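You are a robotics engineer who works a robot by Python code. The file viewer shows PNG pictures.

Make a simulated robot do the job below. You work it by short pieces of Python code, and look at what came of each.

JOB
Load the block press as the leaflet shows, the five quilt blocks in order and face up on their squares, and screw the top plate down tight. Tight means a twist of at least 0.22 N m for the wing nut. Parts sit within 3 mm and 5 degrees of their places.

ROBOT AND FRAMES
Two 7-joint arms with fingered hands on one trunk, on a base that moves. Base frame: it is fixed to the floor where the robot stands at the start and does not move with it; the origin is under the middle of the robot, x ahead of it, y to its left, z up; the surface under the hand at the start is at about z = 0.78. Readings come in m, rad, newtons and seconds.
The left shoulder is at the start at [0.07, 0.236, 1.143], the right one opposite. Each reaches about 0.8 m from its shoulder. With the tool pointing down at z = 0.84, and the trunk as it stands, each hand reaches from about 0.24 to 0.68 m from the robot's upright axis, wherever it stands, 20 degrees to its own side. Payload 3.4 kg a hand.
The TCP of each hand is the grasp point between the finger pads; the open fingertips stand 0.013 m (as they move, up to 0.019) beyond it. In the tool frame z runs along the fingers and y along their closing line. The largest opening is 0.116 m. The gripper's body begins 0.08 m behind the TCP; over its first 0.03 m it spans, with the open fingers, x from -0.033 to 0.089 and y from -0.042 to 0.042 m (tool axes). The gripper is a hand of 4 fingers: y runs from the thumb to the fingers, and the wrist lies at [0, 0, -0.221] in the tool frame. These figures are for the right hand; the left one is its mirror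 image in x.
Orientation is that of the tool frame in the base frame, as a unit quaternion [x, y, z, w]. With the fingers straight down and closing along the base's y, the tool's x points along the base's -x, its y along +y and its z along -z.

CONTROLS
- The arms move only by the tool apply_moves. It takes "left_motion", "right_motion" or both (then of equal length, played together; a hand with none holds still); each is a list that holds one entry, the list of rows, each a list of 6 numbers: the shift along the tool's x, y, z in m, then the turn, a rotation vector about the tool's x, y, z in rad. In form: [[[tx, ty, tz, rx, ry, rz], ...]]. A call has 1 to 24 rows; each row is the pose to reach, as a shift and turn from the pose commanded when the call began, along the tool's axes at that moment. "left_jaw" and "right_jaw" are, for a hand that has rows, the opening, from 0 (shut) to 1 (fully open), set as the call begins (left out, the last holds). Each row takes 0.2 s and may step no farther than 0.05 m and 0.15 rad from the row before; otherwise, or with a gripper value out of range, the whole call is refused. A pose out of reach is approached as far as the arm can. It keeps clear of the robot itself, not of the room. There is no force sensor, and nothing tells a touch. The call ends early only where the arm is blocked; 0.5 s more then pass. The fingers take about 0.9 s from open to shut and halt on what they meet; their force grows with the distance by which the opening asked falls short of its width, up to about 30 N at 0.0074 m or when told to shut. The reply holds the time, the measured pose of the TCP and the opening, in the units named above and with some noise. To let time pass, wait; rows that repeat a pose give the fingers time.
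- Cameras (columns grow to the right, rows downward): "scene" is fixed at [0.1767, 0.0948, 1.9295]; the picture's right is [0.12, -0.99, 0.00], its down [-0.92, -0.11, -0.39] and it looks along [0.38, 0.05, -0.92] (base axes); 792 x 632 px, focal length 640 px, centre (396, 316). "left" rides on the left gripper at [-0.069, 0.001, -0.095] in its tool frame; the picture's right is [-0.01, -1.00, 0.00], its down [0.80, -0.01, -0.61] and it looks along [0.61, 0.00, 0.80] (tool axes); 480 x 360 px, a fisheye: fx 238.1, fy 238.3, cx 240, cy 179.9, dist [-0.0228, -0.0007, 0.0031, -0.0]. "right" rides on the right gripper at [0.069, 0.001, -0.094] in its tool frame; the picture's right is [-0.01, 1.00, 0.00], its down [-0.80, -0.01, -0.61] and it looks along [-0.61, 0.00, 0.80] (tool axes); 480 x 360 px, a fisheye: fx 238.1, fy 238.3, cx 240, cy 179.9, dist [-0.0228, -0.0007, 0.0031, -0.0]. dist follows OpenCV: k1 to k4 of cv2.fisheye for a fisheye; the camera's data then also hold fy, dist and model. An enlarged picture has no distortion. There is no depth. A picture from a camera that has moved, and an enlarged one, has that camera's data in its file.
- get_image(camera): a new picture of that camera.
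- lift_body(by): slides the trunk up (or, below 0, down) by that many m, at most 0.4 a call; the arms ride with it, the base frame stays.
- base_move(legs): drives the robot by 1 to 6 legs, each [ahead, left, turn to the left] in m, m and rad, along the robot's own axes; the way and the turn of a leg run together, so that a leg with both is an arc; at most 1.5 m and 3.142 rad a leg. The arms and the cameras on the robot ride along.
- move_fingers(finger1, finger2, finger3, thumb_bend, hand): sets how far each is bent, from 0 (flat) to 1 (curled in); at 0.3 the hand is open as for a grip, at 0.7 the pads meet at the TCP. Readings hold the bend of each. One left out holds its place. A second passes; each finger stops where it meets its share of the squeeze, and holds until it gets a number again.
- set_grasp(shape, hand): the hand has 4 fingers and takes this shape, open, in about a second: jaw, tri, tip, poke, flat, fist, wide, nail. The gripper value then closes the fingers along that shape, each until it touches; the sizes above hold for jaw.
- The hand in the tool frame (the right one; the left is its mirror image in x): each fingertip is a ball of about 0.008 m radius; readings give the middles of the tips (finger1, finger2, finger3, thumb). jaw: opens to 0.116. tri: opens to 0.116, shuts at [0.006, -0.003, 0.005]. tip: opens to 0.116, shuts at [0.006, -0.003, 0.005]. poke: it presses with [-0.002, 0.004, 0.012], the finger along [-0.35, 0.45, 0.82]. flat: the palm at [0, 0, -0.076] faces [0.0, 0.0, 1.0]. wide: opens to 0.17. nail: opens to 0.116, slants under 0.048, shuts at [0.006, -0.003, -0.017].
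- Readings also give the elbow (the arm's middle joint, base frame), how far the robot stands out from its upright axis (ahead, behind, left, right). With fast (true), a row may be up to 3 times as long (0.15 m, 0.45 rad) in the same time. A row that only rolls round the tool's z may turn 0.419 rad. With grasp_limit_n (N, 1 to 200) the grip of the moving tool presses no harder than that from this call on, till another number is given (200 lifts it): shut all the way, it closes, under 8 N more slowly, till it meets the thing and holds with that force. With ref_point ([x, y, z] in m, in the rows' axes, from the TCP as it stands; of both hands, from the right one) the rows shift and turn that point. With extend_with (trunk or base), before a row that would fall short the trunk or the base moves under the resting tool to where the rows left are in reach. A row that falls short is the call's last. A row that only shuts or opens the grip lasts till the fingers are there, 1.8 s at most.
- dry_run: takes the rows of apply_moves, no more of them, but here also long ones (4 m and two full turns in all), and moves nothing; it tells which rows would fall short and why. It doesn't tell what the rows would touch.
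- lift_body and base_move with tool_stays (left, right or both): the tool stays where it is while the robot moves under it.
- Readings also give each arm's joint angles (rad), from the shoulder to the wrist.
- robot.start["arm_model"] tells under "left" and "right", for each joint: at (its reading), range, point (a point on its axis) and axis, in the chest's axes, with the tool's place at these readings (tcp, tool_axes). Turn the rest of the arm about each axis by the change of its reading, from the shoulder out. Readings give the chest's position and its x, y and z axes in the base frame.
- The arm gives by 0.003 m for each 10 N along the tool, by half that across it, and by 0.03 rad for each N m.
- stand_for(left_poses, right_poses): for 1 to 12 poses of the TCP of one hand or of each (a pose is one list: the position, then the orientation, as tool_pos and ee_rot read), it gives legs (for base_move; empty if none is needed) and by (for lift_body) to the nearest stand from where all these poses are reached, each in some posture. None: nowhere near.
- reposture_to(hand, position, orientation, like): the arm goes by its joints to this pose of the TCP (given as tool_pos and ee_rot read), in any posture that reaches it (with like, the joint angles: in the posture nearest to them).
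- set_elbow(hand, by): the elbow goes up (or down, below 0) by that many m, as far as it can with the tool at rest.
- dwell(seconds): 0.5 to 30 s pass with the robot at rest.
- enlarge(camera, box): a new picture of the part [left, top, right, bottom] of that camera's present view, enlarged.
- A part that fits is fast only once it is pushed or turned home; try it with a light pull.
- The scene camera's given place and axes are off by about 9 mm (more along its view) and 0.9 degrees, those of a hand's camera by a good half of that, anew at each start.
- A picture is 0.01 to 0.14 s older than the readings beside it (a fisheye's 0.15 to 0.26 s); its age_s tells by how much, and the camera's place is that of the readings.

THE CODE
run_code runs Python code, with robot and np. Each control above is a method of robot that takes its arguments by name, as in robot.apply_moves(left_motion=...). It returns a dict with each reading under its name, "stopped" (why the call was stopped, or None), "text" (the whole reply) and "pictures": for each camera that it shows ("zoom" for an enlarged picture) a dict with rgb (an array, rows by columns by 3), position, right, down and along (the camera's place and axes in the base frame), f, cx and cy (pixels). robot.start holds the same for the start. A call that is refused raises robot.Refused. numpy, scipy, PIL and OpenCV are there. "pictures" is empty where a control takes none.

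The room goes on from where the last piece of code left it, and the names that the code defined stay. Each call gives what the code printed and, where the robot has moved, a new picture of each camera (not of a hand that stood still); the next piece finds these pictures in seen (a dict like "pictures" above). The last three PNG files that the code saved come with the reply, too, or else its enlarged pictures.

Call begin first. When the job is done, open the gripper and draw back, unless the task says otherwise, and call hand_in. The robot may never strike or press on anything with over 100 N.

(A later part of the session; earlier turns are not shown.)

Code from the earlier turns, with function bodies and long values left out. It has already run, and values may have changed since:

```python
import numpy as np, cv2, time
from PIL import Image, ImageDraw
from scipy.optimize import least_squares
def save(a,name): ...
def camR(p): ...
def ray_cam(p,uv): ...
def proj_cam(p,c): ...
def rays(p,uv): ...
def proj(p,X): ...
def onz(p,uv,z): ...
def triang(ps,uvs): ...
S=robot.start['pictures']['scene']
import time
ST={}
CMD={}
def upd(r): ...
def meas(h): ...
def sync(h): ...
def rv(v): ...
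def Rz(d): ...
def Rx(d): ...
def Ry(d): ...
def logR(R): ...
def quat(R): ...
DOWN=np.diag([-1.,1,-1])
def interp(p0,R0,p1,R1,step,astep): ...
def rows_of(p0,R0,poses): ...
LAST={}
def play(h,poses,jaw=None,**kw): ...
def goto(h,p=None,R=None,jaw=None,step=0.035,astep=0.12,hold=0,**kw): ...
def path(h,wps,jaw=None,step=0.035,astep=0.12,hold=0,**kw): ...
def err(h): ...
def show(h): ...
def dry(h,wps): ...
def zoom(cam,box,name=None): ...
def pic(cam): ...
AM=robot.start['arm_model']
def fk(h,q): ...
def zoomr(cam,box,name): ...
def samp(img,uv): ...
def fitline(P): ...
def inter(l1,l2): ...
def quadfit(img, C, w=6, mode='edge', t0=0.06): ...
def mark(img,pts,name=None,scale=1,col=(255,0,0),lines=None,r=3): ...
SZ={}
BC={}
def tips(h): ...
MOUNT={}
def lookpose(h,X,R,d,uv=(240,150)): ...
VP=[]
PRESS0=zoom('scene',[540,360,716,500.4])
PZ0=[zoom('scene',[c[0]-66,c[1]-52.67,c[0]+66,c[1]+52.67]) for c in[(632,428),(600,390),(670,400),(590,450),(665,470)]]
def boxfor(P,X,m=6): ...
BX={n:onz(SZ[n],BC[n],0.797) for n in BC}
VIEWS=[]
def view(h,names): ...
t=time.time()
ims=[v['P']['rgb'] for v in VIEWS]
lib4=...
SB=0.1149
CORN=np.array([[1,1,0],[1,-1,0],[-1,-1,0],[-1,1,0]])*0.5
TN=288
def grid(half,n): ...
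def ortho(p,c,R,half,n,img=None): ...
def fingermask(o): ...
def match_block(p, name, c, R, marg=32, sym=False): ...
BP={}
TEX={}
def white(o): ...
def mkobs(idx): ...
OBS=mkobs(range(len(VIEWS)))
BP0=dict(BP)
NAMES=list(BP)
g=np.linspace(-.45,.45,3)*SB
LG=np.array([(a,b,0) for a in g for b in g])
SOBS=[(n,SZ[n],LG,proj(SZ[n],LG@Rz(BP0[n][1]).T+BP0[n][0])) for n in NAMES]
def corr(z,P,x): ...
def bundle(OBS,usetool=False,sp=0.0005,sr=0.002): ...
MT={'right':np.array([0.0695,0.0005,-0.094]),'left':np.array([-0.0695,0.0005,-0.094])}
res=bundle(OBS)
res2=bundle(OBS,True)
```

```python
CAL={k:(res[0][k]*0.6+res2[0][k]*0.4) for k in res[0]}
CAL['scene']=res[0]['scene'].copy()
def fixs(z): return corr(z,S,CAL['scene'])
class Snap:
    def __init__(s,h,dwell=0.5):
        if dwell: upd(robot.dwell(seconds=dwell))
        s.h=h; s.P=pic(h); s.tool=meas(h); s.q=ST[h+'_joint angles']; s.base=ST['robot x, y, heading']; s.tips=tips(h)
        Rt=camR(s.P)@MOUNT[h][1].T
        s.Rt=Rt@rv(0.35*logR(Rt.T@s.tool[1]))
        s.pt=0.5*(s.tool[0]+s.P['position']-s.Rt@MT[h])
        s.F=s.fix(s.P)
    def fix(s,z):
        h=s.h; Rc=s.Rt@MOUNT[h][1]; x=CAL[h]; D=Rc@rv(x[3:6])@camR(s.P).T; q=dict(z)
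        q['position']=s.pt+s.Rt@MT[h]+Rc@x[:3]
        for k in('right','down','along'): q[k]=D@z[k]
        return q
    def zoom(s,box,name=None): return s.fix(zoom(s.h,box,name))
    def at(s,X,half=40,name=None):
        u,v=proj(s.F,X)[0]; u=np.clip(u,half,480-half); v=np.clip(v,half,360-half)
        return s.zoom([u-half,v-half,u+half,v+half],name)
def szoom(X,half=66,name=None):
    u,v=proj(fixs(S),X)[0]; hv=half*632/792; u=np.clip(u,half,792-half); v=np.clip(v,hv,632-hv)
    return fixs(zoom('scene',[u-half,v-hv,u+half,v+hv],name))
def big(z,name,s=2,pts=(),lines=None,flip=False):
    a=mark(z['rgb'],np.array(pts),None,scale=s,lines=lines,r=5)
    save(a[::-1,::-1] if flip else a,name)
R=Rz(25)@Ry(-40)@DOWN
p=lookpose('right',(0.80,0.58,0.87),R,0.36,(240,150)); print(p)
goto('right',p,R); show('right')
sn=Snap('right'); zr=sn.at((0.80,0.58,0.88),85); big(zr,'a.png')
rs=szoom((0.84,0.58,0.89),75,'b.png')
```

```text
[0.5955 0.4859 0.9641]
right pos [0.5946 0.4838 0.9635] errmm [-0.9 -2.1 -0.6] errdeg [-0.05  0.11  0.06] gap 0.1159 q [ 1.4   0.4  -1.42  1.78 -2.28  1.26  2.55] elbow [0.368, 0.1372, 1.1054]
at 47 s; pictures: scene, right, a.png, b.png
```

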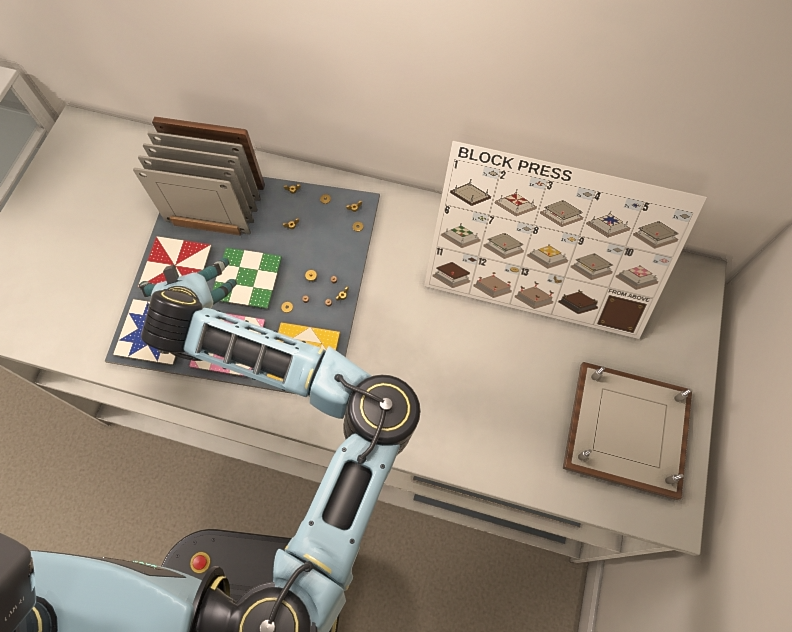

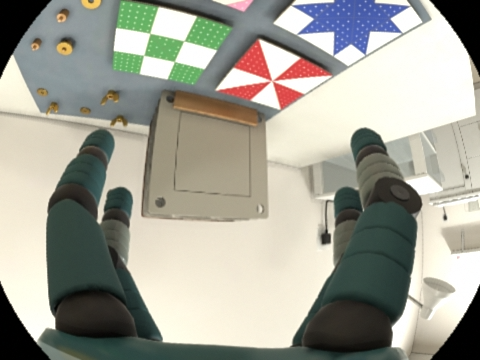

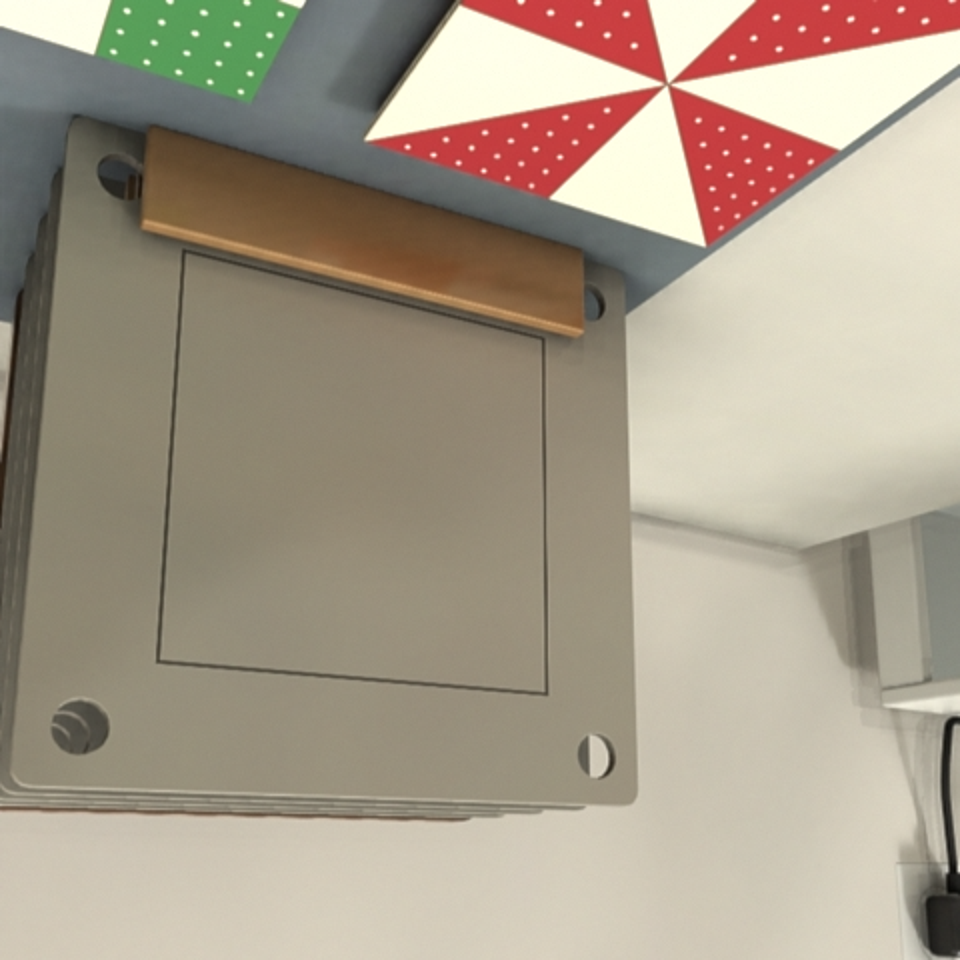

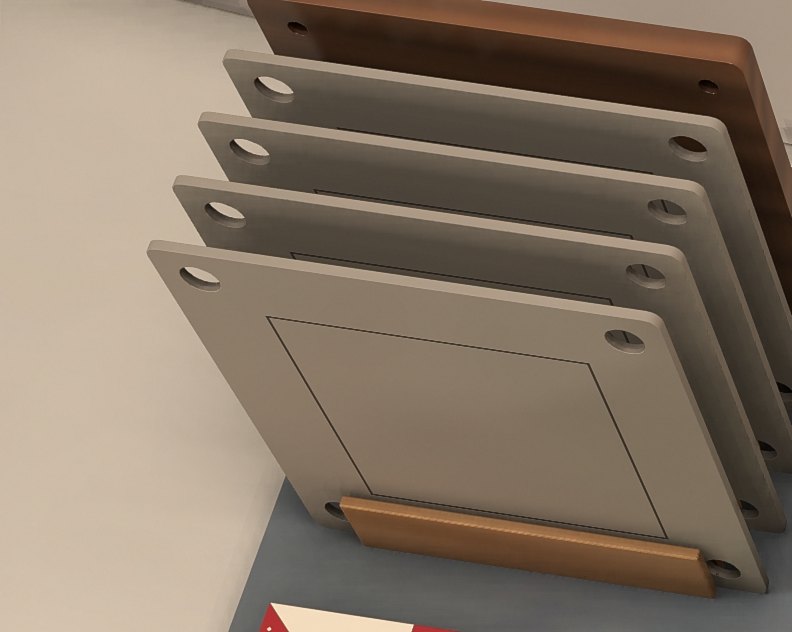

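```python
cr,e1=quadfit(zr['rgb'],np.array([(548,693),(158,662),(184,251),(545,339)])/2,w=3,mode='line')
cs,e2=quadfit(rs['rgb'],[(267,317),(588,364),(667,538),(372,494)],w=3,mode='line')
print(e1,e2)
Q=[]
for a,b in zip(cr,cs):
    X,e=triang([zr,rs],[a,b]); Q.append(X); print(X,np.array(e)*1000)
Q=np.array(Q); print(np.linalg.norm(Q-np.roll(Q,1,0),axis=1))
c=Q.mean(0); u,s,vt=np.linalg.svd(Q-c); nrm=vt[2]*np.sign(-vt[2][0]); print(c,nrm)
def onplane(p,uv,c,n):
    d=rays(p,uv); t=((c-p['position'])@n)/(d@n); return p['position']+d*t[:,None]
ex=(Q[1]-Q[0]+Q[2]-Q[3]); ex/=np.linalg.norm(ex); ey=np.cross(nrm,ex); RB=np.stack([ex,ey,nrm],1); print(RB)
for z,uv in((zr,np.array([(80,726),(596,756),(52,726),(108,726),(10,770),(637,790),(300,792),(66,150),(626,290),(100,121),(605,266),(80,699),(80,754)])/2),(rs,[(200,277),(624,342),(180,274),(220,280),(400,285),(153,258),(665,328),(400,276)])):
    print(((onplane(z,uv,c,nrm)-c)@RB*1000).round(1))
o=ortho(zr,c,np.stack([ey,-ex,nrm],1),0.1,800)[0]; save(o,'a.png')
o=ortho(rs,c,np.stack([ey,-ex,nrm],1),0.1,800)[0]; save(o,'b.png')
```

```text
[np.float64(0.05), np.float64(0.04), np.float64(0.01), np.float64(0.05)] [np.float64(0.05), np.float64(0.01), np.float64(0.04), np.float64(0.02)]
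[0.8061 0.6035 0.9347] [0.3177 0.3177]
[0.7994 0.4887 0.9344] [0.2046 0.2046]
[0.799  0.4889 0.8192] [0.2969 0.2969]
[0.8055 0.6035 0.8199] [0.3602 0.3602]
[0.1149 0.115  0.1152 0.1148]
[0.8025 0.5462 0.877 ] [-0.9984  0.0572  0.0044]
[[-0.0573  0.0042 -0.9984]
 [-0.9983 -0.0049  0.0572]
 [-0.0047  1.      0.0044]]
[[ 74.7  75.2   0. ]
 [-75.3  75.1   0. ]
 [ 81.2  75.6   0. ]
 [ 68.1  74.8   0. ]
 [ 89.7  86.5   0. ]
 [-90.1  84.8   0. ]
 [ 17.9  89.2   0. ]
 [ 90.1 -78.2  -0. ]
 [-90.1 -82.6   0. ]
 [ 82.1 -89.6   0. ]
 [-81.8 -89.3  -0. ]
 [ 75.2  68.5   0. ]
 [ 74.2  82.   -0. ]]
[[-74.2  76.9   0. ]
 [ 74.5  74.9  -0. ]
 [-81.3  76.9   0. ]
 [-67.2  76.8  -0. ]
 [  0.6  90.    0. ]
 [-88.   84.5   0. ]
 [ 91.7  87.3   0. ]
 [  2.3  95.6   0. ]]
at 47 s; pictures: a.png, b.png
```

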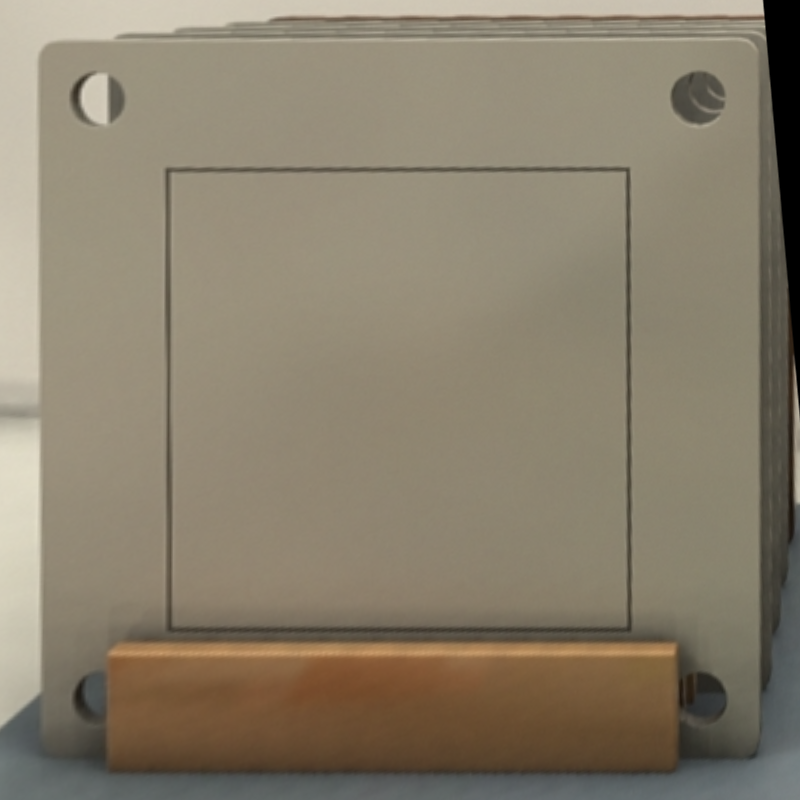

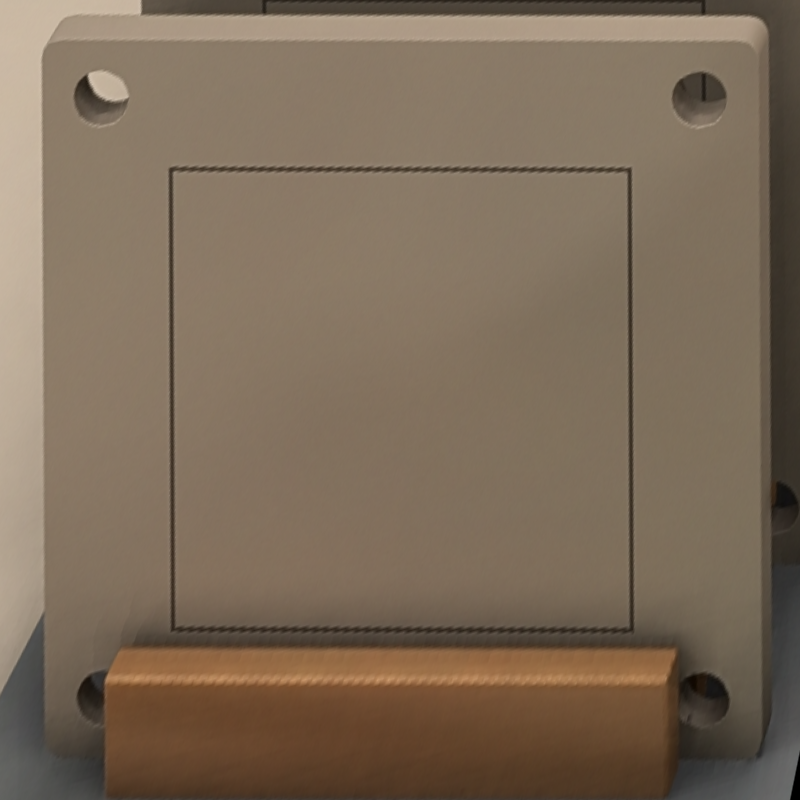

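```python
Rr=Rz(90)@Ry(-52.5)@DOWN
pr=lookpose('right',(0.45,0.66,1.05),Rr,0.26,(240,180)); print(pr)
print(dry('right',[((0.47,0.38,1.05),Rz(50)@Ry(-45)@DOWN),(pr,Rr)]))
print(dry('left',[((0.45,0.70,1.02),Rz(45)@DOWN),((0.45,0.66,1.01),Rz(90)@DOWN)]))
print(dry('left',[((0.45,0.70,1.02),Rz(-45)@DOWN),((0.45,0.66,1.01),Rz(-90)@DOWN)]))
```

```text
[0.4489 0.5169 1.0478]
every row is in reach
right fingertips at the last pose, as now bent (base frame): [[0.382, 0.508, 1.03], [0.382, 0.531, 1.06], [0.514, 0.53, 1.061], [0.514, 0.508, 1.03]]
left hand would fall short: row 1, 2 (row 1: joint 7 at its end (1 is at the shoulder); short by 0.024 m and 0.175 rad; another posture of the arm reaches the last pose; with extend_with the robot looks for a place from which the rows are in reach)
left fingertips at the last pose, as now bent (base frame): [[0.383, 0.677, 1.007], [0.383, 0.639, 1.007], [0.515, 0.639, 1.007], [0.515, 0.677, 1.007]]
every row is in reach
left fingertips at the last pose, as now bent (base frame): [[0.515, 0.639, 1.007], [0.515, 0.677, 1.007], [0.383, 0.677, 1.007], [0.383, 0.639, 1.007]]
at 47 s; pictures: scene
```

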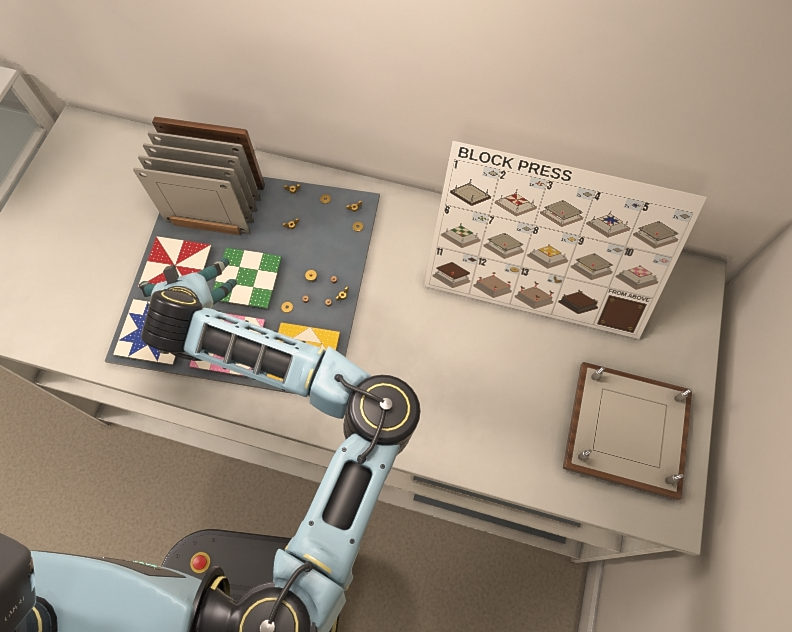

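```python
pr=np.array([0.449,0.52,1.03])
path('right',[((0.47,0.42,1.03),Rz(50)@Ry(-45)@DOWN),(pr,Rr)]); show('right')
path('left',[((0.45,0.73,1.02),Rz(-45)@DOWN),((0.45,0.68,1.01),Rz(-90)@DOWN)]); show('left')
def jaw(h,v,n=1,**kw):
    return play(h,[CMD[h]]*n,jaw=v,**kw)
ims=[]; SH={}
def shot(tag):
    sn=Snap('right'); pt,Rt=meas('left')
    z=sn.at(pt+[0,0,0.035],95); SH[tag]=(z,pt,Rt,tips('left'))
    o=ortho(z,pt+Rt@[-0.019,0,-0.04],np.stack([-Rt[:,2],-Rt[:,1],Rt[:,0]],1),0.1,500)[0].copy()
    cv2.putText(o,tag,(5,20),0,0.7,(255,0,0),2)
    for t in tips('left'): cv2.circle(o,(int(250+t[1]*2500),int(250+(t[2]+0.04)*2500)),20,(255,255,0),1)
    ims.append(o); print(tag,ST['left_finger_gap'],ST['left_bend'],tips('left').ravel())
shot('jaw1'); jaw('left',0.25); shot('jaw.25'); jaw('left',0.04); shot('jaw.04')
upd(robot.set_grasp(shape='wide',hand='left')); jaw('left',0.75); shot('wide.75'); jaw('left',0.67); shot('wide.67')
upd(robot.set_grasp(shape='tip',hand='left')); jaw('left',0.12); shot('tip.12')
upd(robot.set_grasp(shape='nail',hand='left')); jaw('left',0.28); shot('nail.28'); jaw('left',0.17); shot('nail.17')
upd(robot.set_grasp(shape='tri',hand='left')); jaw('left',0.12); shot('tri.12')
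save(np.vstack([np.hstack(ims[i:i+3]) for i in(0,3,6)]),'a.png')
```

```text
right pos [0.4479 0.5191 1.0327] errmm [-1.1 -0.9  2.7] errdeg [0.05 0.15 0.07] gap 0.1159 q [ 1.3   0.67 -1.21  2.01 -1.41  0.95  1.23] elbow [0.3342, 0.0707, 1.0896]
left pos [0.4497 0.6786 1.0121] errmm [-0.3 -1.4  2.1] errdeg [-0.16  0.16 -0.  ] gap 0.1159 q [ 1.6   1.06 -1.3   2.05  1.72 -1.82  1.02] elbow [0.268, 0.9141, 1.1546]
jaw1 0.1159 [0.3, 0.3, 0.3, 0.3] [-0.0189  0.0656  0.0043  0.0186  0.0661  0.0046  0.0185 -0.0654  0.0047 -0.019  -0.0655  0.0049]
jaw.25 0.0284 [0.6, 0.6, 0.6, 0.61] [-0.0184  0.0217  0.0042  0.0188  0.0216  0.0042  0.0187 -0.0215  0.0038 -0.0192 -0.0227  0.0054]
jaw.04 0.0044 [0.69, 0.69, 0.69, 0.68] [-0.0189  0.0096  0.005   0.0185  0.0095  0.005   0.0189 -0.0095  0.005  -0.0192 -0.0095  0.0037]
wide.75 0.1279 [0.24, 0.24, 0.24, 0.31] [-0.0193  0.0721  0.0015  0.0199  0.0713  0.0019  0.0191 -0.0717  0.0013 -0.0186 -0.0719  0.0008]
wide.67 0.1138 [0.31, 0.31, 0.31, 0.31] [-0.0192  0.0653  0.0057  0.0186  0.0643  0.0052  0.0187 -0.0638  0.0043 -0.0194 -0.0645  0.0046]
tip.12 0.0137 [0.65, 0.65, 0.66, 0.65] [-0.0196  0.0154  0.0046  0.0189  0.0153  0.0046  0.0191 -0.0147  0.0048 -0.0192 -0.0155  0.0055]
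nail.28 0.0325 [0.62, 0.62, 0.62, 0.48] [-0.0194  0.0236 -0.0173  0.0187  0.0238 -0.016   0.0192 -0.0234 -0.0172 -0.019  -0.0237 -0.0164]
nail.17 0.0192 [0.69, 0.69, 0.69, 0.48] [-0.0186  0.0169 -0.0184  0.0195  0.016  -0.0181  0.0184 -0.017  -0.0174 -0.0185 -0.0178 -0.0174]
tri.12 0.0129 [0.65, 0.66, 0.65, 0.66] [-0.0197  0.0152  0.0048  0.0197  0.0134  0.0048  0.0189 -0.0157  0.005  -0.0189 -0.0153  0.0048]
at 75 s; pictures: scene, right, left, a.png
```

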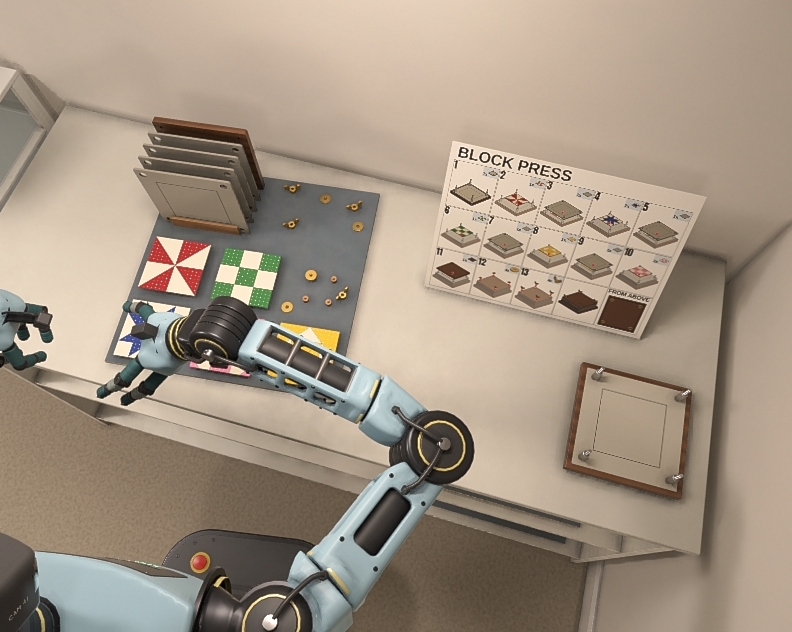

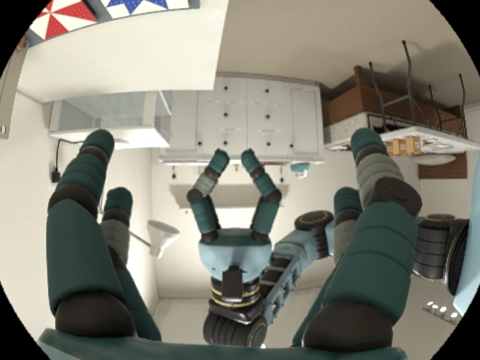

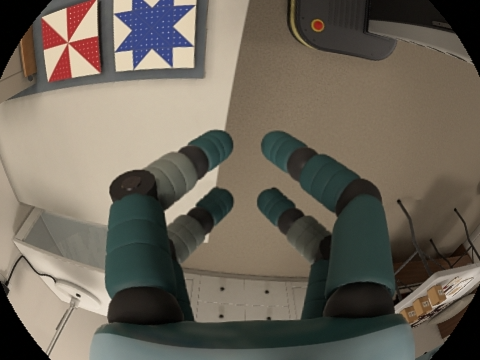

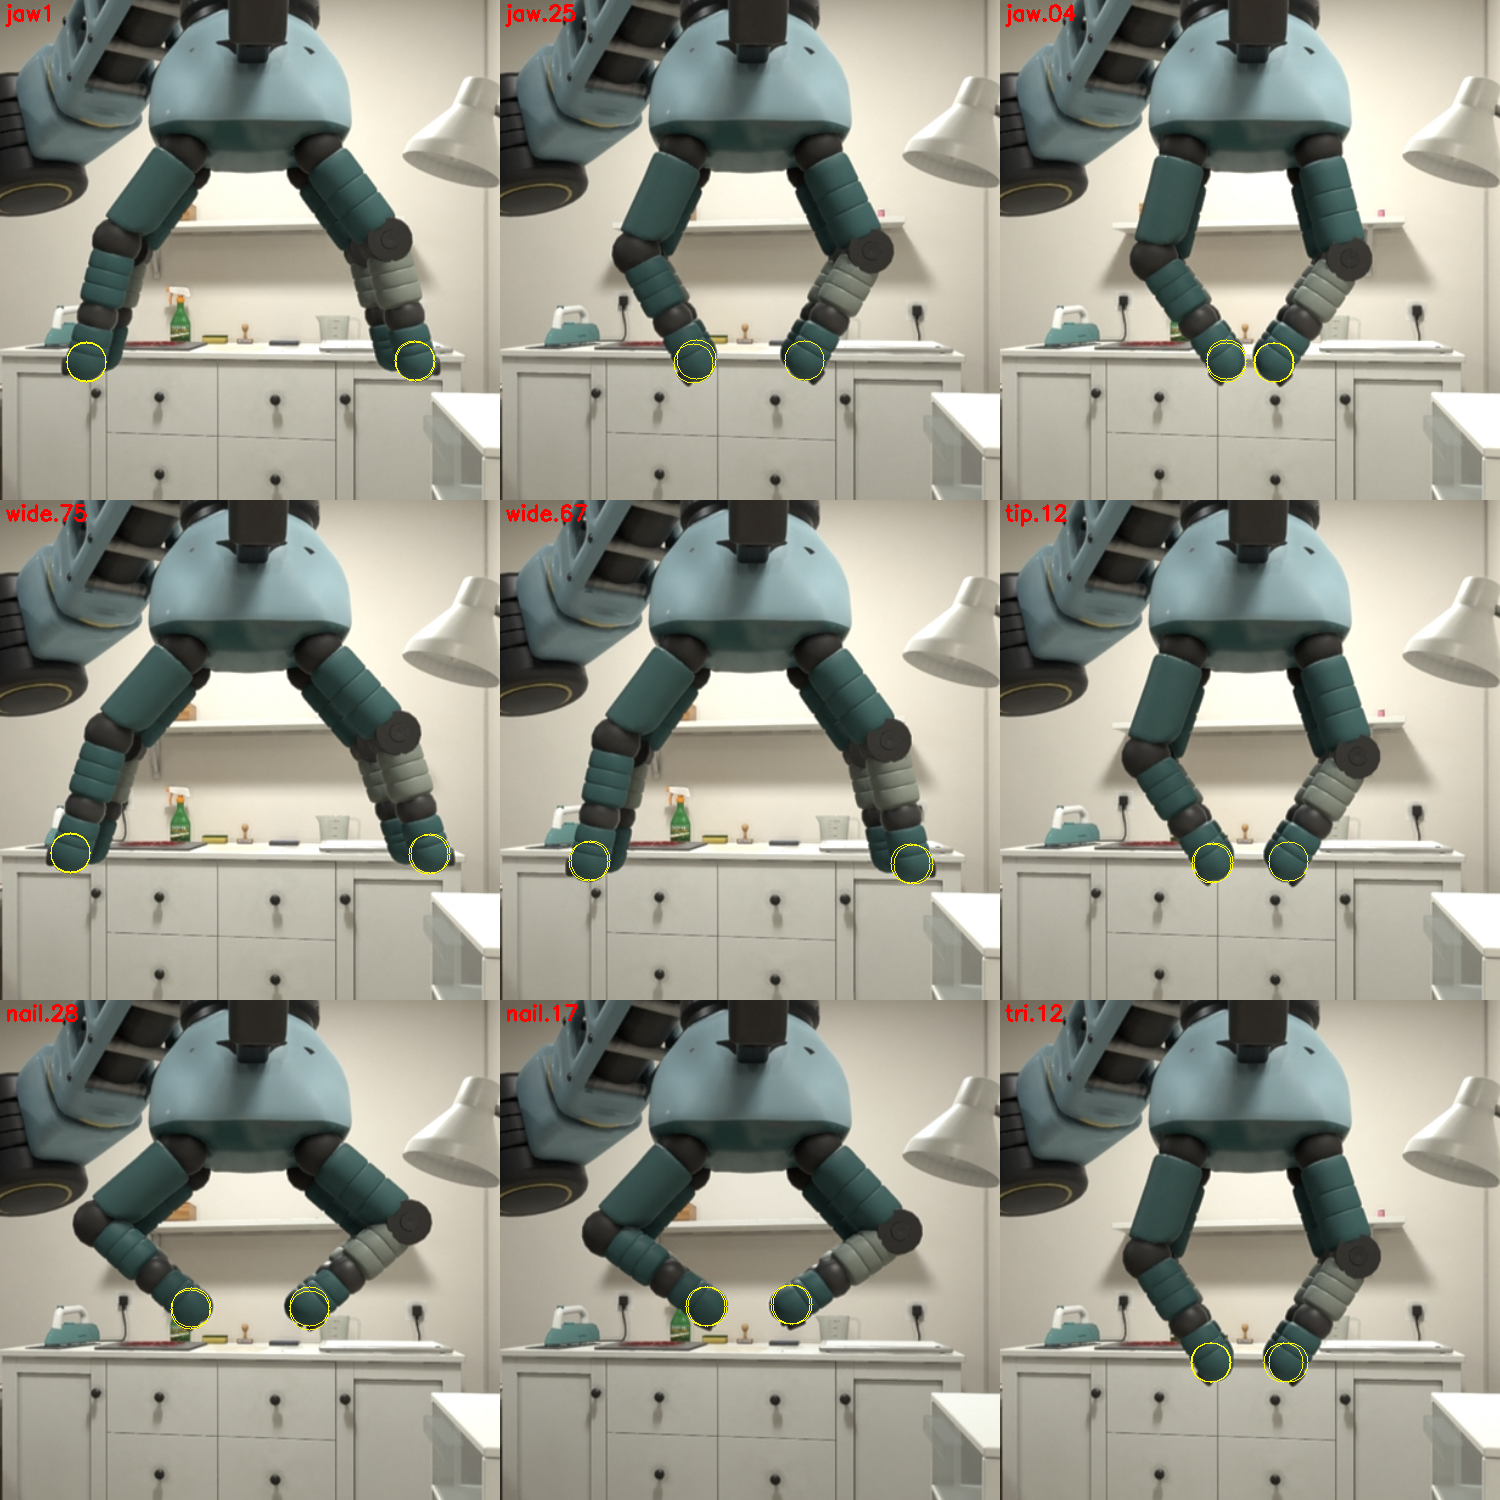

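```python
upd(robot.set_grasp(shape='jaw',hand='left'))
lib5=r'''
def chest(base=None,h=None):
    if base is None: return np.array(ST['chest position']),np.array(ST['chest axes']).T
    return np.array([base[0],base[1],1.144 if h is None else h]),Rz(np.degrees(base[2]))
def ik(h,p,R,ch,q0,w=0.02,qref=None):
    c,Rc=ch; pl=Rc.T@(np.array(p)-c); Rl=Rc.T@R; rg=np.array(AM[h]['range']); q0=np.clip(q0,rg[:,0]+1e-3,rg[:,1]-1e-3)
    qr=q0 if qref is None else qref
    def f(q):
        a,B,_=fk(h,q); return np.r_[(a-pl)*10,logR(Rl.T@B)*2,w*(q-qr)]
    s=least_squares(f,q0,bounds=(rg[:,0],rg[:,1])); r=f(s.x)
    return s.x,np.linalg.norm(r[:3])/10,np.linalg.norm(r[3:6])/2
def joints_w(h,q,ch):
    c,Rc=ch; return fk(h,q)[2]@Rc.T+c
'''
open('lib5.py','w').write(lib5); exec(lib5)
SF=fixs(S)
print('table',onz(SF,[(727,262),(701,555),(68,101),(0,358),(350,450)],0.78))
print('wall floor',onz(SF,[(590,570),(584,630)],0.0))
print('leaflet low',onz(SF,[(425,287),(641,338)],0.785))
print('leaflet top',[onz(SF,[(453,141),(706,196)],z) for z in(0.85,0.9,0.95)])
P0=fixs(PRESS0); save(P0['rgb'],'a.png')
P1=fixs(PZ0[0]); save(P1['rgb'],'b.png')
```

```text
table [[ 0.8419 -0.5012  0.78  ]
 [ 0.2789 -0.4081  0.78  ]
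 [ 1.0957  0.9342  0.78  ]
 [ 0.4889  0.8755  0.78  ]
 [ 0.3889  0.1981  0.78  ]]
wall floor [[ 0.2738 -0.4404  0.    ]
 [ 0.1205 -0.423   0.    ]]
leaflet low [[ 0.7194  0.0947  0.785 ]
 [ 0.6571 -0.3219  0.785 ]]
leaflet top [array([[ 1.0236,  0.0675,  0.85  ],
       [ 0.9449, -0.4369,  0.85  ]]), array([[ 0.9841,  0.0686,  0.9   ],
       [ 0.9092, -0.4121,  0.9   ]]), array([[ 0.9447,  0.0698,  0.95  ],
       [ 0.8734, -0.3874,  0.95  ]])]
at 76 s; pictures: scene, left, a.png, b.png
```

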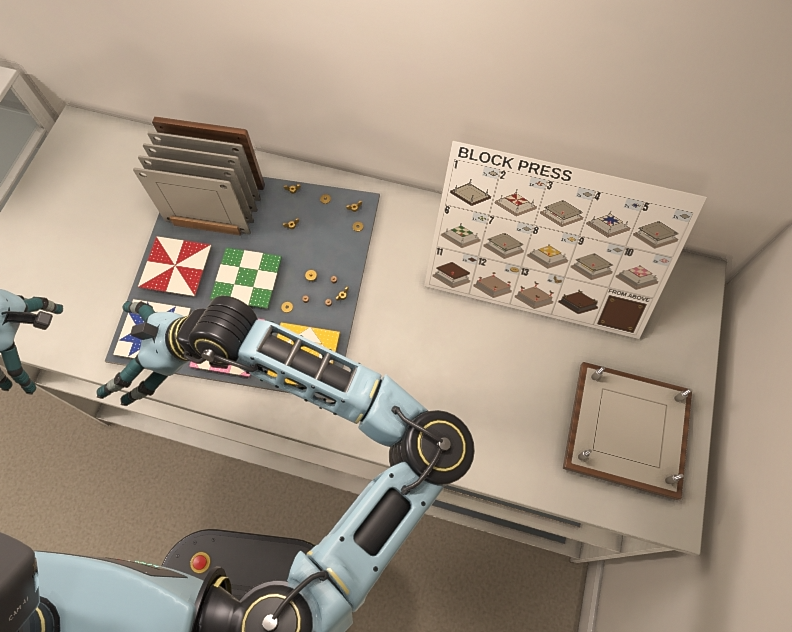

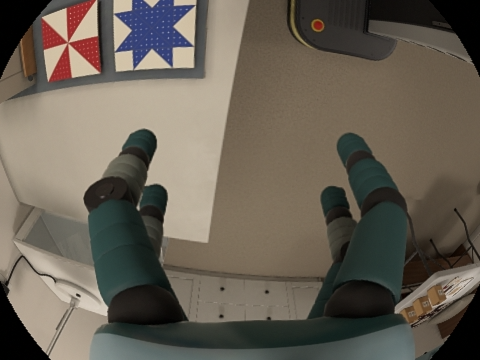

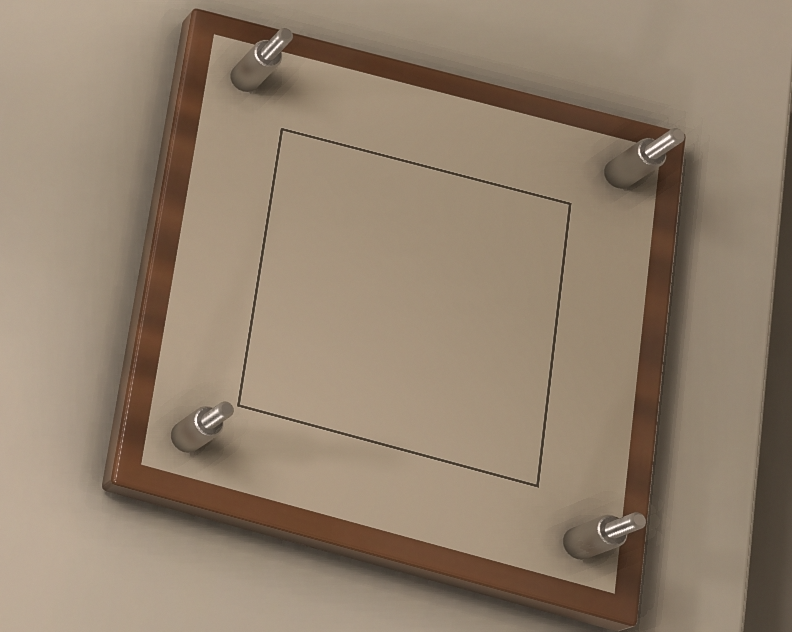

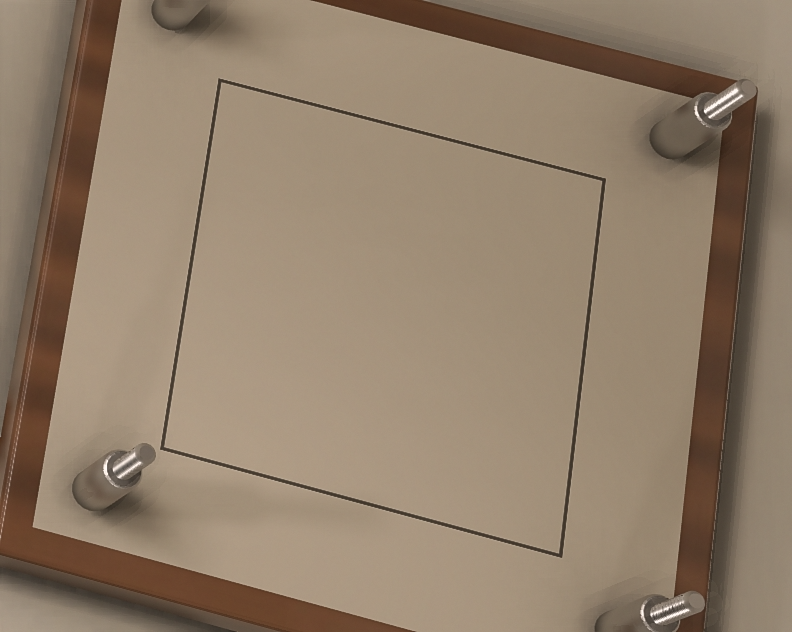

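```python
csq,e=quadfit(P1['rgb'],[(219,80),(604,180),(561,556),(162,448)],w=3,mode='line'); print(e)
for z in(0.79,0.795,0.80):
    X=onz(P1,csq,z); d=(X[0]-X[3])+(X[1]-X[2]); print(z,X.mean(0),np.linalg.norm(X-np.roll(X,1,0),axis=1),np.degrees(np.arctan2(d[1],d[0])))
tops=[(285,35),(677,135),(639,520),(226,408)]
for z in(0.84,0.85,0.86):
    X=onz(P0,tops,z); print(z,X.mean(0),np.linalg.norm(X-np.roll(X,1,0),axis=1))
slv=[(268,53),(653,153),(613,529),(209,420)]
for z in(0.82,0.83):
    X=onz(P0,slv,z); print(z,X.mean(0),np.linalg.norm(X-np.roll(X,1,0),axis=1))
TY=-9.3; RT=Rz(TY)
def T2W(u,v,z=0): return RT@np.array([u,v,z])
def W2T(p): return np.array(p)@RT
print('front edge',W2T([[0.2789,-0.4081,0],[0.4889,0.8755,0]]),'back',W2T([[0.8419,-0.5012,0],[1.0957,0.9342,0]]),'wall',W2T([[0.2738,-0.4404,0],[0.1205,-0.423,0]]))
print('press',W2T([0.478,-0.295,0.8]),'rack',W2T([0.8025,0.546,0.9]),W2T([0.93,0.54,0.9]))
for n,uv in dict(n1=(292,188),n2=(290,224),n3=(354,207),n4=(342,294),w1=(325,199),w2=(358,227),w3=(311,275),w4=(287,307)).items():
    X=onz(SF,uv,0.792)[0]; print(n,X,W2T(X))
```

```text
[np.float64(0.03), np.float64(0.11), np.float64(0.03), np.float64(0.09)]
0.79 [ 0.4808 -0.2945  0.79  ] [0.116  0.1162 0.116  0.1163] -9.249274480857993
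0.795 [ 0.4795 -0.2928  0.795 ] [0.1155 0.1157 0.1155 0.1157] -9.249274480858022
0.8 [ 0.4781 -0.2911  0.8   ] [0.115  0.1152 0.115  0.1152] -9.249274480857983
0.84 [ 0.4827 -0.2964  0.84  ] [0.1516 0.1524 0.1519 0.1528]
0.85 [ 0.4799 -0.2928  0.85  ] [0.1502 0.151  0.1505 0.1514]
0.86 [ 0.4771 -0.2892  0.86  ] [0.1488 0.1496 0.1491 0.1499]
0.82 [ 0.4817 -0.2954  0.82  ] [0.1513 0.1522 0.1507 0.1521]
0.83 [ 0.479  -0.2918  0.83  ] [0.1499 0.1509 0.1493 0.1507]
front edge [[ 0.3412 -0.3577  0.    ]
 [ 0.341   0.943   0.    ]] back [[ 0.9118 -0.3586  0.    ]
 [ 0.9303  1.099   0.    ]] wall [[ 0.3414 -0.3904  0.    ]
 [ 0.1873 -0.398   0.    ]]
press [ 0.5194 -0.2139  0.8   ] rack [0.7037 0.6685 0.9   ] [0.8305 0.6832 0.9   ]
n1 [0.9135 0.391  0.792 ] [0.8383 0.5335 0.792 ]
n2 [0.8275 0.3803 0.792 ] [0.7552 0.5091 0.792 ]
n3 [0.8815 0.2563 0.792 ] [0.8285 0.3954 0.792 ]
n4 [0.6838 0.2533 0.792 ] [0.6339 0.3605 0.792 ]
w1 [0.8943 0.3186 0.792 ] [0.831  0.4589 0.792 ]
w2 [0.8354 0.242  0.792 ] [0.7854 0.3738 0.792 ]
w3 [0.7179 0.3195 0.792 ] [0.6568 0.4314 0.792 ]
w4 [0.6452 0.3545 0.792 ] [0.5794 0.4541 0.792 ]
at 76 s; pictures: none, as the robot has not moved
```

```python
def stand(u,v,hd): 
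    p=T2W(u,v); return np.array([p[0],p[1],np.radians(hd+TY)])
def HOR(side,pitch=0):
    # tool z along -v, pitched down; side=+1: tool y up
    R=np.stack([[side,0,0],[0,0,side],[0,-1,0]],1).astype(float)
    return RT@Rx(pitch)@R
print(HOR(1,10))
qs=np.array([1.6,0.9,-1.3,1.6,1.6,-1.7,0.0])
def test(tag,p,R,base,hh=1.144,seeds=(-2,0,2),q=qs):
    ch=chest(base,hh); out=[]
    for s7 in seeds:
        q0=q.copy(); q0[6]=s7; qr=q0.copy()
        qq,e1,e2=ik('left',p,R,ch,q0)
        if e1<0.002 and e2<0.01 and not any(np.abs(qq-o).max()<0.5 for o in out):
            out.append(qq); print(tag,qq.round(2),'elbowT',W2T(joints_w('left',qq,ch)[3]).round(2))
    if not out: print(tag,'none')
bA=stand(0.06,0.62,-80)
test('red',(0.706,0.587,0.805),Rz(176.5)@DOWN,bA); test('red',(0.706,0.587,0.805),Rz(-3.5)@DOWN,bA)
test('rack+',(0.80,0.546,0.96),Rz(86.7)@DOWN,bA);test('rack-',(0.80,0.546,0.96),Rz(-93.3)@DOWN,bA)
test('rack+',(0.93,0.54,0.96),Rz(86.7)@DOWN,bA);test('rack-',(0.93,0.54,0.96),Rz(-93.3)@DOWN,bA)
for bv in(0.1,0.2,0.3):
  bB=stand(0.06,bv,-80); print(bv)
  for y in(0,90,180,270): test('press%d'%y,T2W(0.519,-0.214,0.81),Rz(y+TY)@DOWN,bB)
  for s in(1,-1): test('hor%d'%s,T2W(0.519,-0.134,0.84),HOR(s,5),bB,q=np.array([0.5,1.3,-1.3,1.9,1.0,-0.7,0]))
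```

```text
[[ 0.9869 -0.0281 -0.1591]
 [-0.1616 -0.1714 -0.9719]
 [ 0.      0.9848 -0.1736]]
red [ 0.95  2.57 -1.99  2.11  1.73 -0.68 -0.73] elbowT [0.44 0.8  1.26]
red [-0.04  2.33 -1.7   2.11  0.54  0.27 -2.26] elbowT [0.52 0.63 1.31]
red [ 0.19  2.36 -1.79  2.11 -0.13  0.24 -1.67] elbowT [0.51 0.67 1.31]
red [ 0.95  2.57 -1.99  2.11  1.73 -0.68  2.42] elbowT [0.44 0.8  1.26]
rack+ [ 1.66  2.52 -1.46  1.79  1.54 -1.75 -2.38] elbowT [0.45 0.83 1.13]
rack- [ 1.07  2.57 -1.48  1.78 -1.2   1.32 -2.45] elbowT [0.44 0.81 1.25]
rack- [ 1.68  2.52 -1.46  1.79  1.52 -1.76  0.76] elbowT [0.45 0.83 1.13]
rack+ [ 1.57  2.08 -1.43  0.98  1.5  -1.69 -2.74] elbowT [0.53 0.74 1.15]
rack- [ 0.37  2.15 -1.5   0.99 -0.46  1.22 -3.  ] elbowT [0.54 0.68 1.26]
rack- [ 1.59  2.07 -1.43  0.98  1.48 -1.69  0.4 ] elbowT [0.53 0.74 1.15]
0.1
press0 [ 1.26  1.47 -1.61  1.92  1.42 -1.26 -2.84] elbowT [0.58 0.07 1.13]
press90 [ 1.25  1.47 -1.59  1.92  1.42 -1.27 -1.27] elbowT [0.58 0.07 1.13]
press180 [ 1.24  1.47 -1.58  1.92  1.42 -1.27  0.3 ] elbowT [0.58 0.07 1.13]
press270 [ 1.24  1.47 -1.59  1.92  1.42 -1.27  1.87] elbowT [0.58 0.07 1.13]
hor1 [ 0.34  1.72 -1.79  2.01  1.43  1.32 -0.28] elbowT [0.57 0.13 1.16]
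hor1 [ 0.07  1.72 -1.55  2.01 -1.69 -1.35  2.86] elbowT [0.57 0.12 1.16]
hor-1 [ 0.06  1.72 -1.55  2.01 -1.69 -1.35 -0.28] elbowT [0.57 0.12 1.16]
hor-1 [ 0.35  1.73 -1.8   2.01  1.43  1.31  2.87] elbowT [0.57 0.13 1.16]
0.2
press0 [ 1.27  1.12 -1.52  1.52  1.45 -1.34 -2.91] elbowT [0.56 0.08 1.1 ]
press0 [ 0.45  0.54 -0.07  1.52  0.56 -1.94  3.  ] elbowT [0.46 0.07 0.95]
press90 [ 1.24  1.12 -1.49  1.52  1.44 -1.35 -1.34] elbowT [0.56 0.08 1.1 ]
press180 [ 1.21  1.12 -1.45  1.52  1.43 -1.37  0.22] elbowT [0.56 0.08 1.1 ]
press270 [ 1.22  1.12 -1.46  1.52  1.43 -1.36  1.8 ] elbowT [0.56 0.08 1.1 ]
hor1 [ 0.37  1.62 -1.53  1.97  1.57  1.05 -0.32] elbowT [0.57 0.22 1.13]
hor1 [ 0.29  1.62 -1.45  1.97 -1.57 -1.05  2.82] elbowT [0.57 0.21 1.13]
hor-1 [ 0.29  1.62 -1.45  1.97 -1.57 -1.05 -0.32] elbowT [0.57 0.21 1.13]
hor-1 [ 0.37  1.62 -1.53  1.97  1.57  1.05  2.82] elbowT [0.57 0.22 1.13]
0.3
press0 [ 0.95  0.51 -0.53  0.88  0.72 -1.68  3.  ] elbowT [0.46 0.08 1.02]
press90 [ 1.3   0.7  -1.45  0.88  1.44 -1.4  -1.56] elbowT [0.49 0.08 1.09]
press180 [ 1.28  0.7  -1.4   0.88  1.41 -1.41  0.01] elbowT [0.49 0.09 1.08]
press270 [ 1.28  0.7  -1.42  0.88  1.42 -1.41  1.58] elbowT [0.49 0.08 1.08]
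hor1 [ 0.29  1.41 -1.16  1.8   1.65  0.76 -0.39] elbowT [0.57 0.29 1.08]
hor1 [ 0.56  1.42 -1.46  1.8  -1.46 -0.8   2.76] elbowT [0.57 0.28 1.09]
hor-1 [ 0.55  1.42 -1.45  1.8  -1.46 -0.8  -0.38] elbowT [0.57 0.28 1.09]
hor-1 [ 0.3   1.41 -1.17  1.8   1.65  0.76  2.76] elbowT [0.57 0.29 1.08]
at 76 s; pictures: none, as the robot has not moved
```

```python
L0=robot.start['pictures']['left']
print('shelf',W2T(onz(L0,[(245,215),(285,217),(238,260)],0.0)))
print('brown',W2T(onz(L0,[(30,195),(47,202),(62,232),(50,245)],0.0)))
Lp=pic('left'); save(np.array(Image.fromarray(L0['rgb']).resize((1440,1080),Image.BICUBIC)),'a.png')
print('cab',W2T(onz(Lp,[(160,270),(330,277)],0.0)),'table end',W2T(onz(Lp,[(208,242)],0.78)),'easel',W2T(onz(Lp,[(398,201),(457,210)],0.0)))
```

```text
shelf [[-0.7819  0.163   0.    ]
 [-0.7573 -0.1282  0.    ]
 [-1.3659  0.1156  0.    ]]
brown [[-1.0007  2.1951  0.    ]
 [-1.0353  1.9576  0.    ]
 [-1.4604  1.9452  0.    ]
 [-1.8357  2.3251  0.    ]]
cab [[ 0.761   2.668   0.    ]
 [-0.9043  2.5599  0.    ]] table end [[0.344  1.0975 0.78  ]] easel [[-1.0206  1.4964  0.    ]
 [-2.0261  1.5086  0.    ]]
at 76 s; pictures: a.png
```

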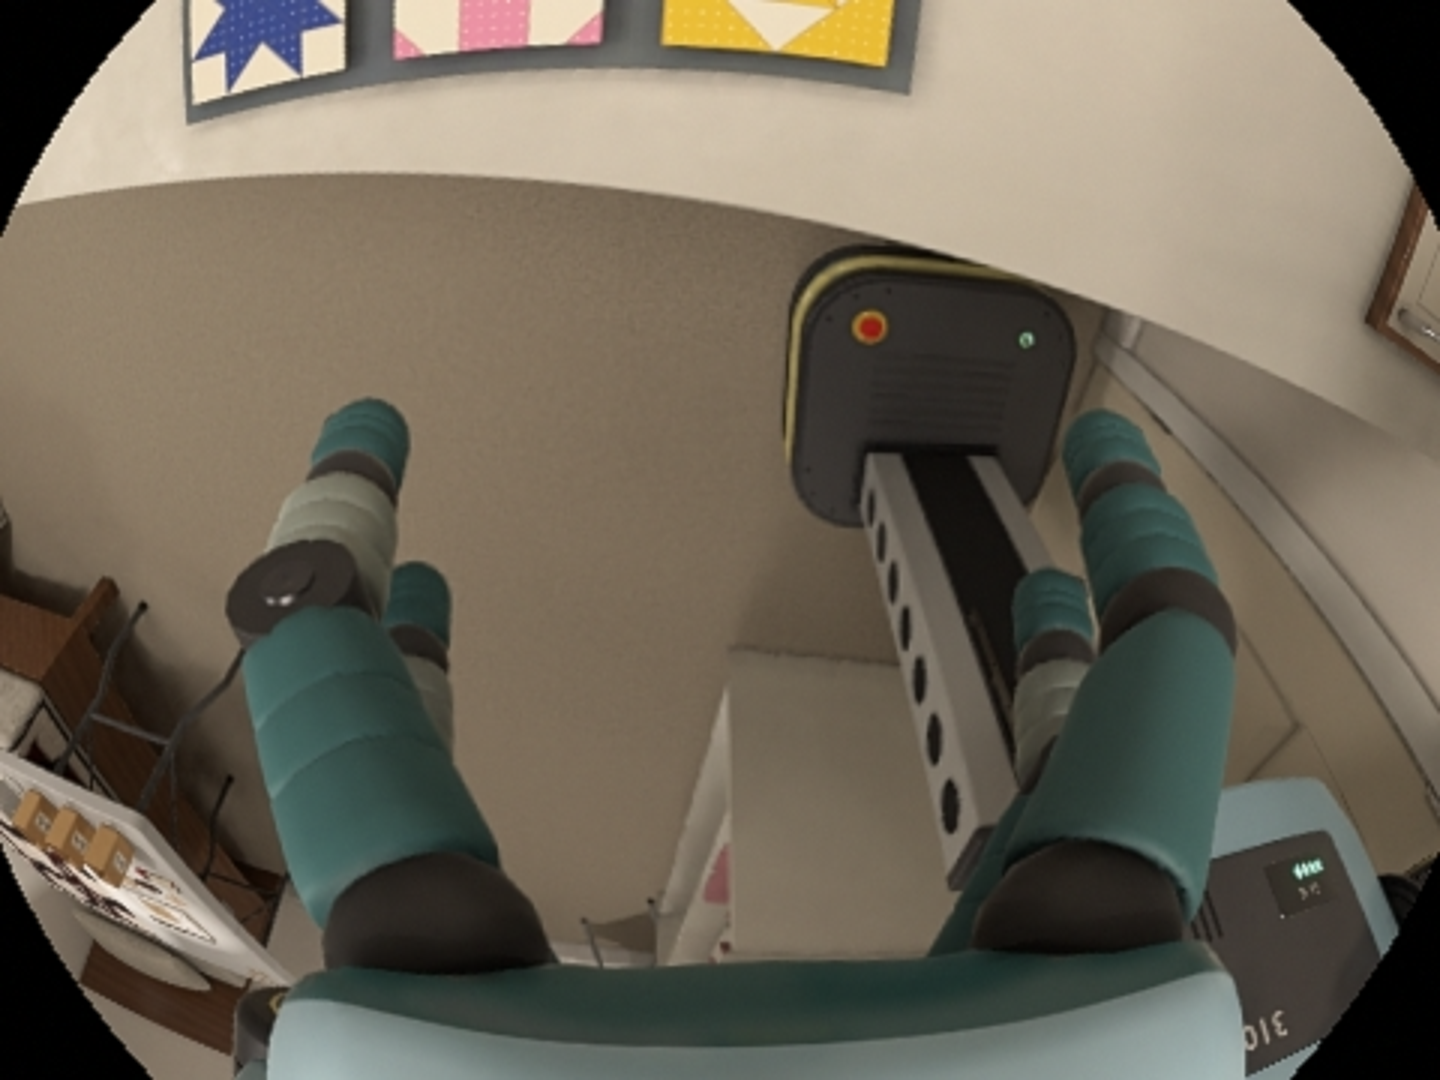

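```python
def basepose(): 
    c,Rc=chest(); b=ST['robot x, y, heading']
    return np.array([0.5*(b[0]+c[0]),0.5*(b[1]+c[1]),np.arctan2(Rc[1,0],Rc[0,0])])
def baseT():
    b=basepose(); t=W2T([b[0],b[1],0]); return np.array([t[0],t[1],np.degrees(b[2])-TY])
def drive(u,v,hd,**kw):
    b=basepose(); t=stand(u,v,hd); dth=(t[2]-b[2]+np.pi)%(2*np.pi)-np.pi; legs=[]
    th=b[2]
    if abs(dth)>0.02: legs.append([0,0,float(dth)]); th=t[2]
    d=Rz(-np.degrees(th))@np.array([t[0]-b[0],t[1]-b[1],0])
    if np.linalg.norm(d)>0.004: legs.append([float(d[0]),float(d[1]),0])
    if legs:
        r=upd(robot.base_move(legs=legs,**kw)); LAST['r']=r
    sync('left'); sync('right'); print('base T',baseT(),'out',ST['stands out'])
def R2W(x,y,z):
    b=basepose(); return Rz(np.degrees(b[2]))@np.array([x,y,z])+[b[0],b[1],0]
sync('right'); sync('left')
wp=[(R2W(0.40,-0.08,1.02),Rz(60)@Ry(-25)@DOWN),(R2W(0.33,-0.17,0.96),Rz(40)@DOWN)]
print(dry('right',wp)); path('right',wp); show('right')
drive(-0.034,0.452,-80)
```

```text
every row is in reach
right fingertips at the last pose, as now bent (base frame): [[0.315, 0.321, 0.952], [0.344, 0.345, 0.952], [0.429, 0.244, 0.954], [0.4, 0.22, 0.952]]
right pos [0.3723 0.2812 0.9575] errmm [ 0.7 -1.3 -2.5] errdeg [-0.15  0.07 -0.01] gap 0.1159 q [ 1.53  1.04 -1.41  2.38 -1.49  1.68  2.21] elbow [0.2736, -0.0027, 1.1441]
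base T [ -0.0321   0.4516 -79.915 ] out [0.485, 0.263, 0.529, 0.522]
at 83 s; pictures: scene, right, left
```

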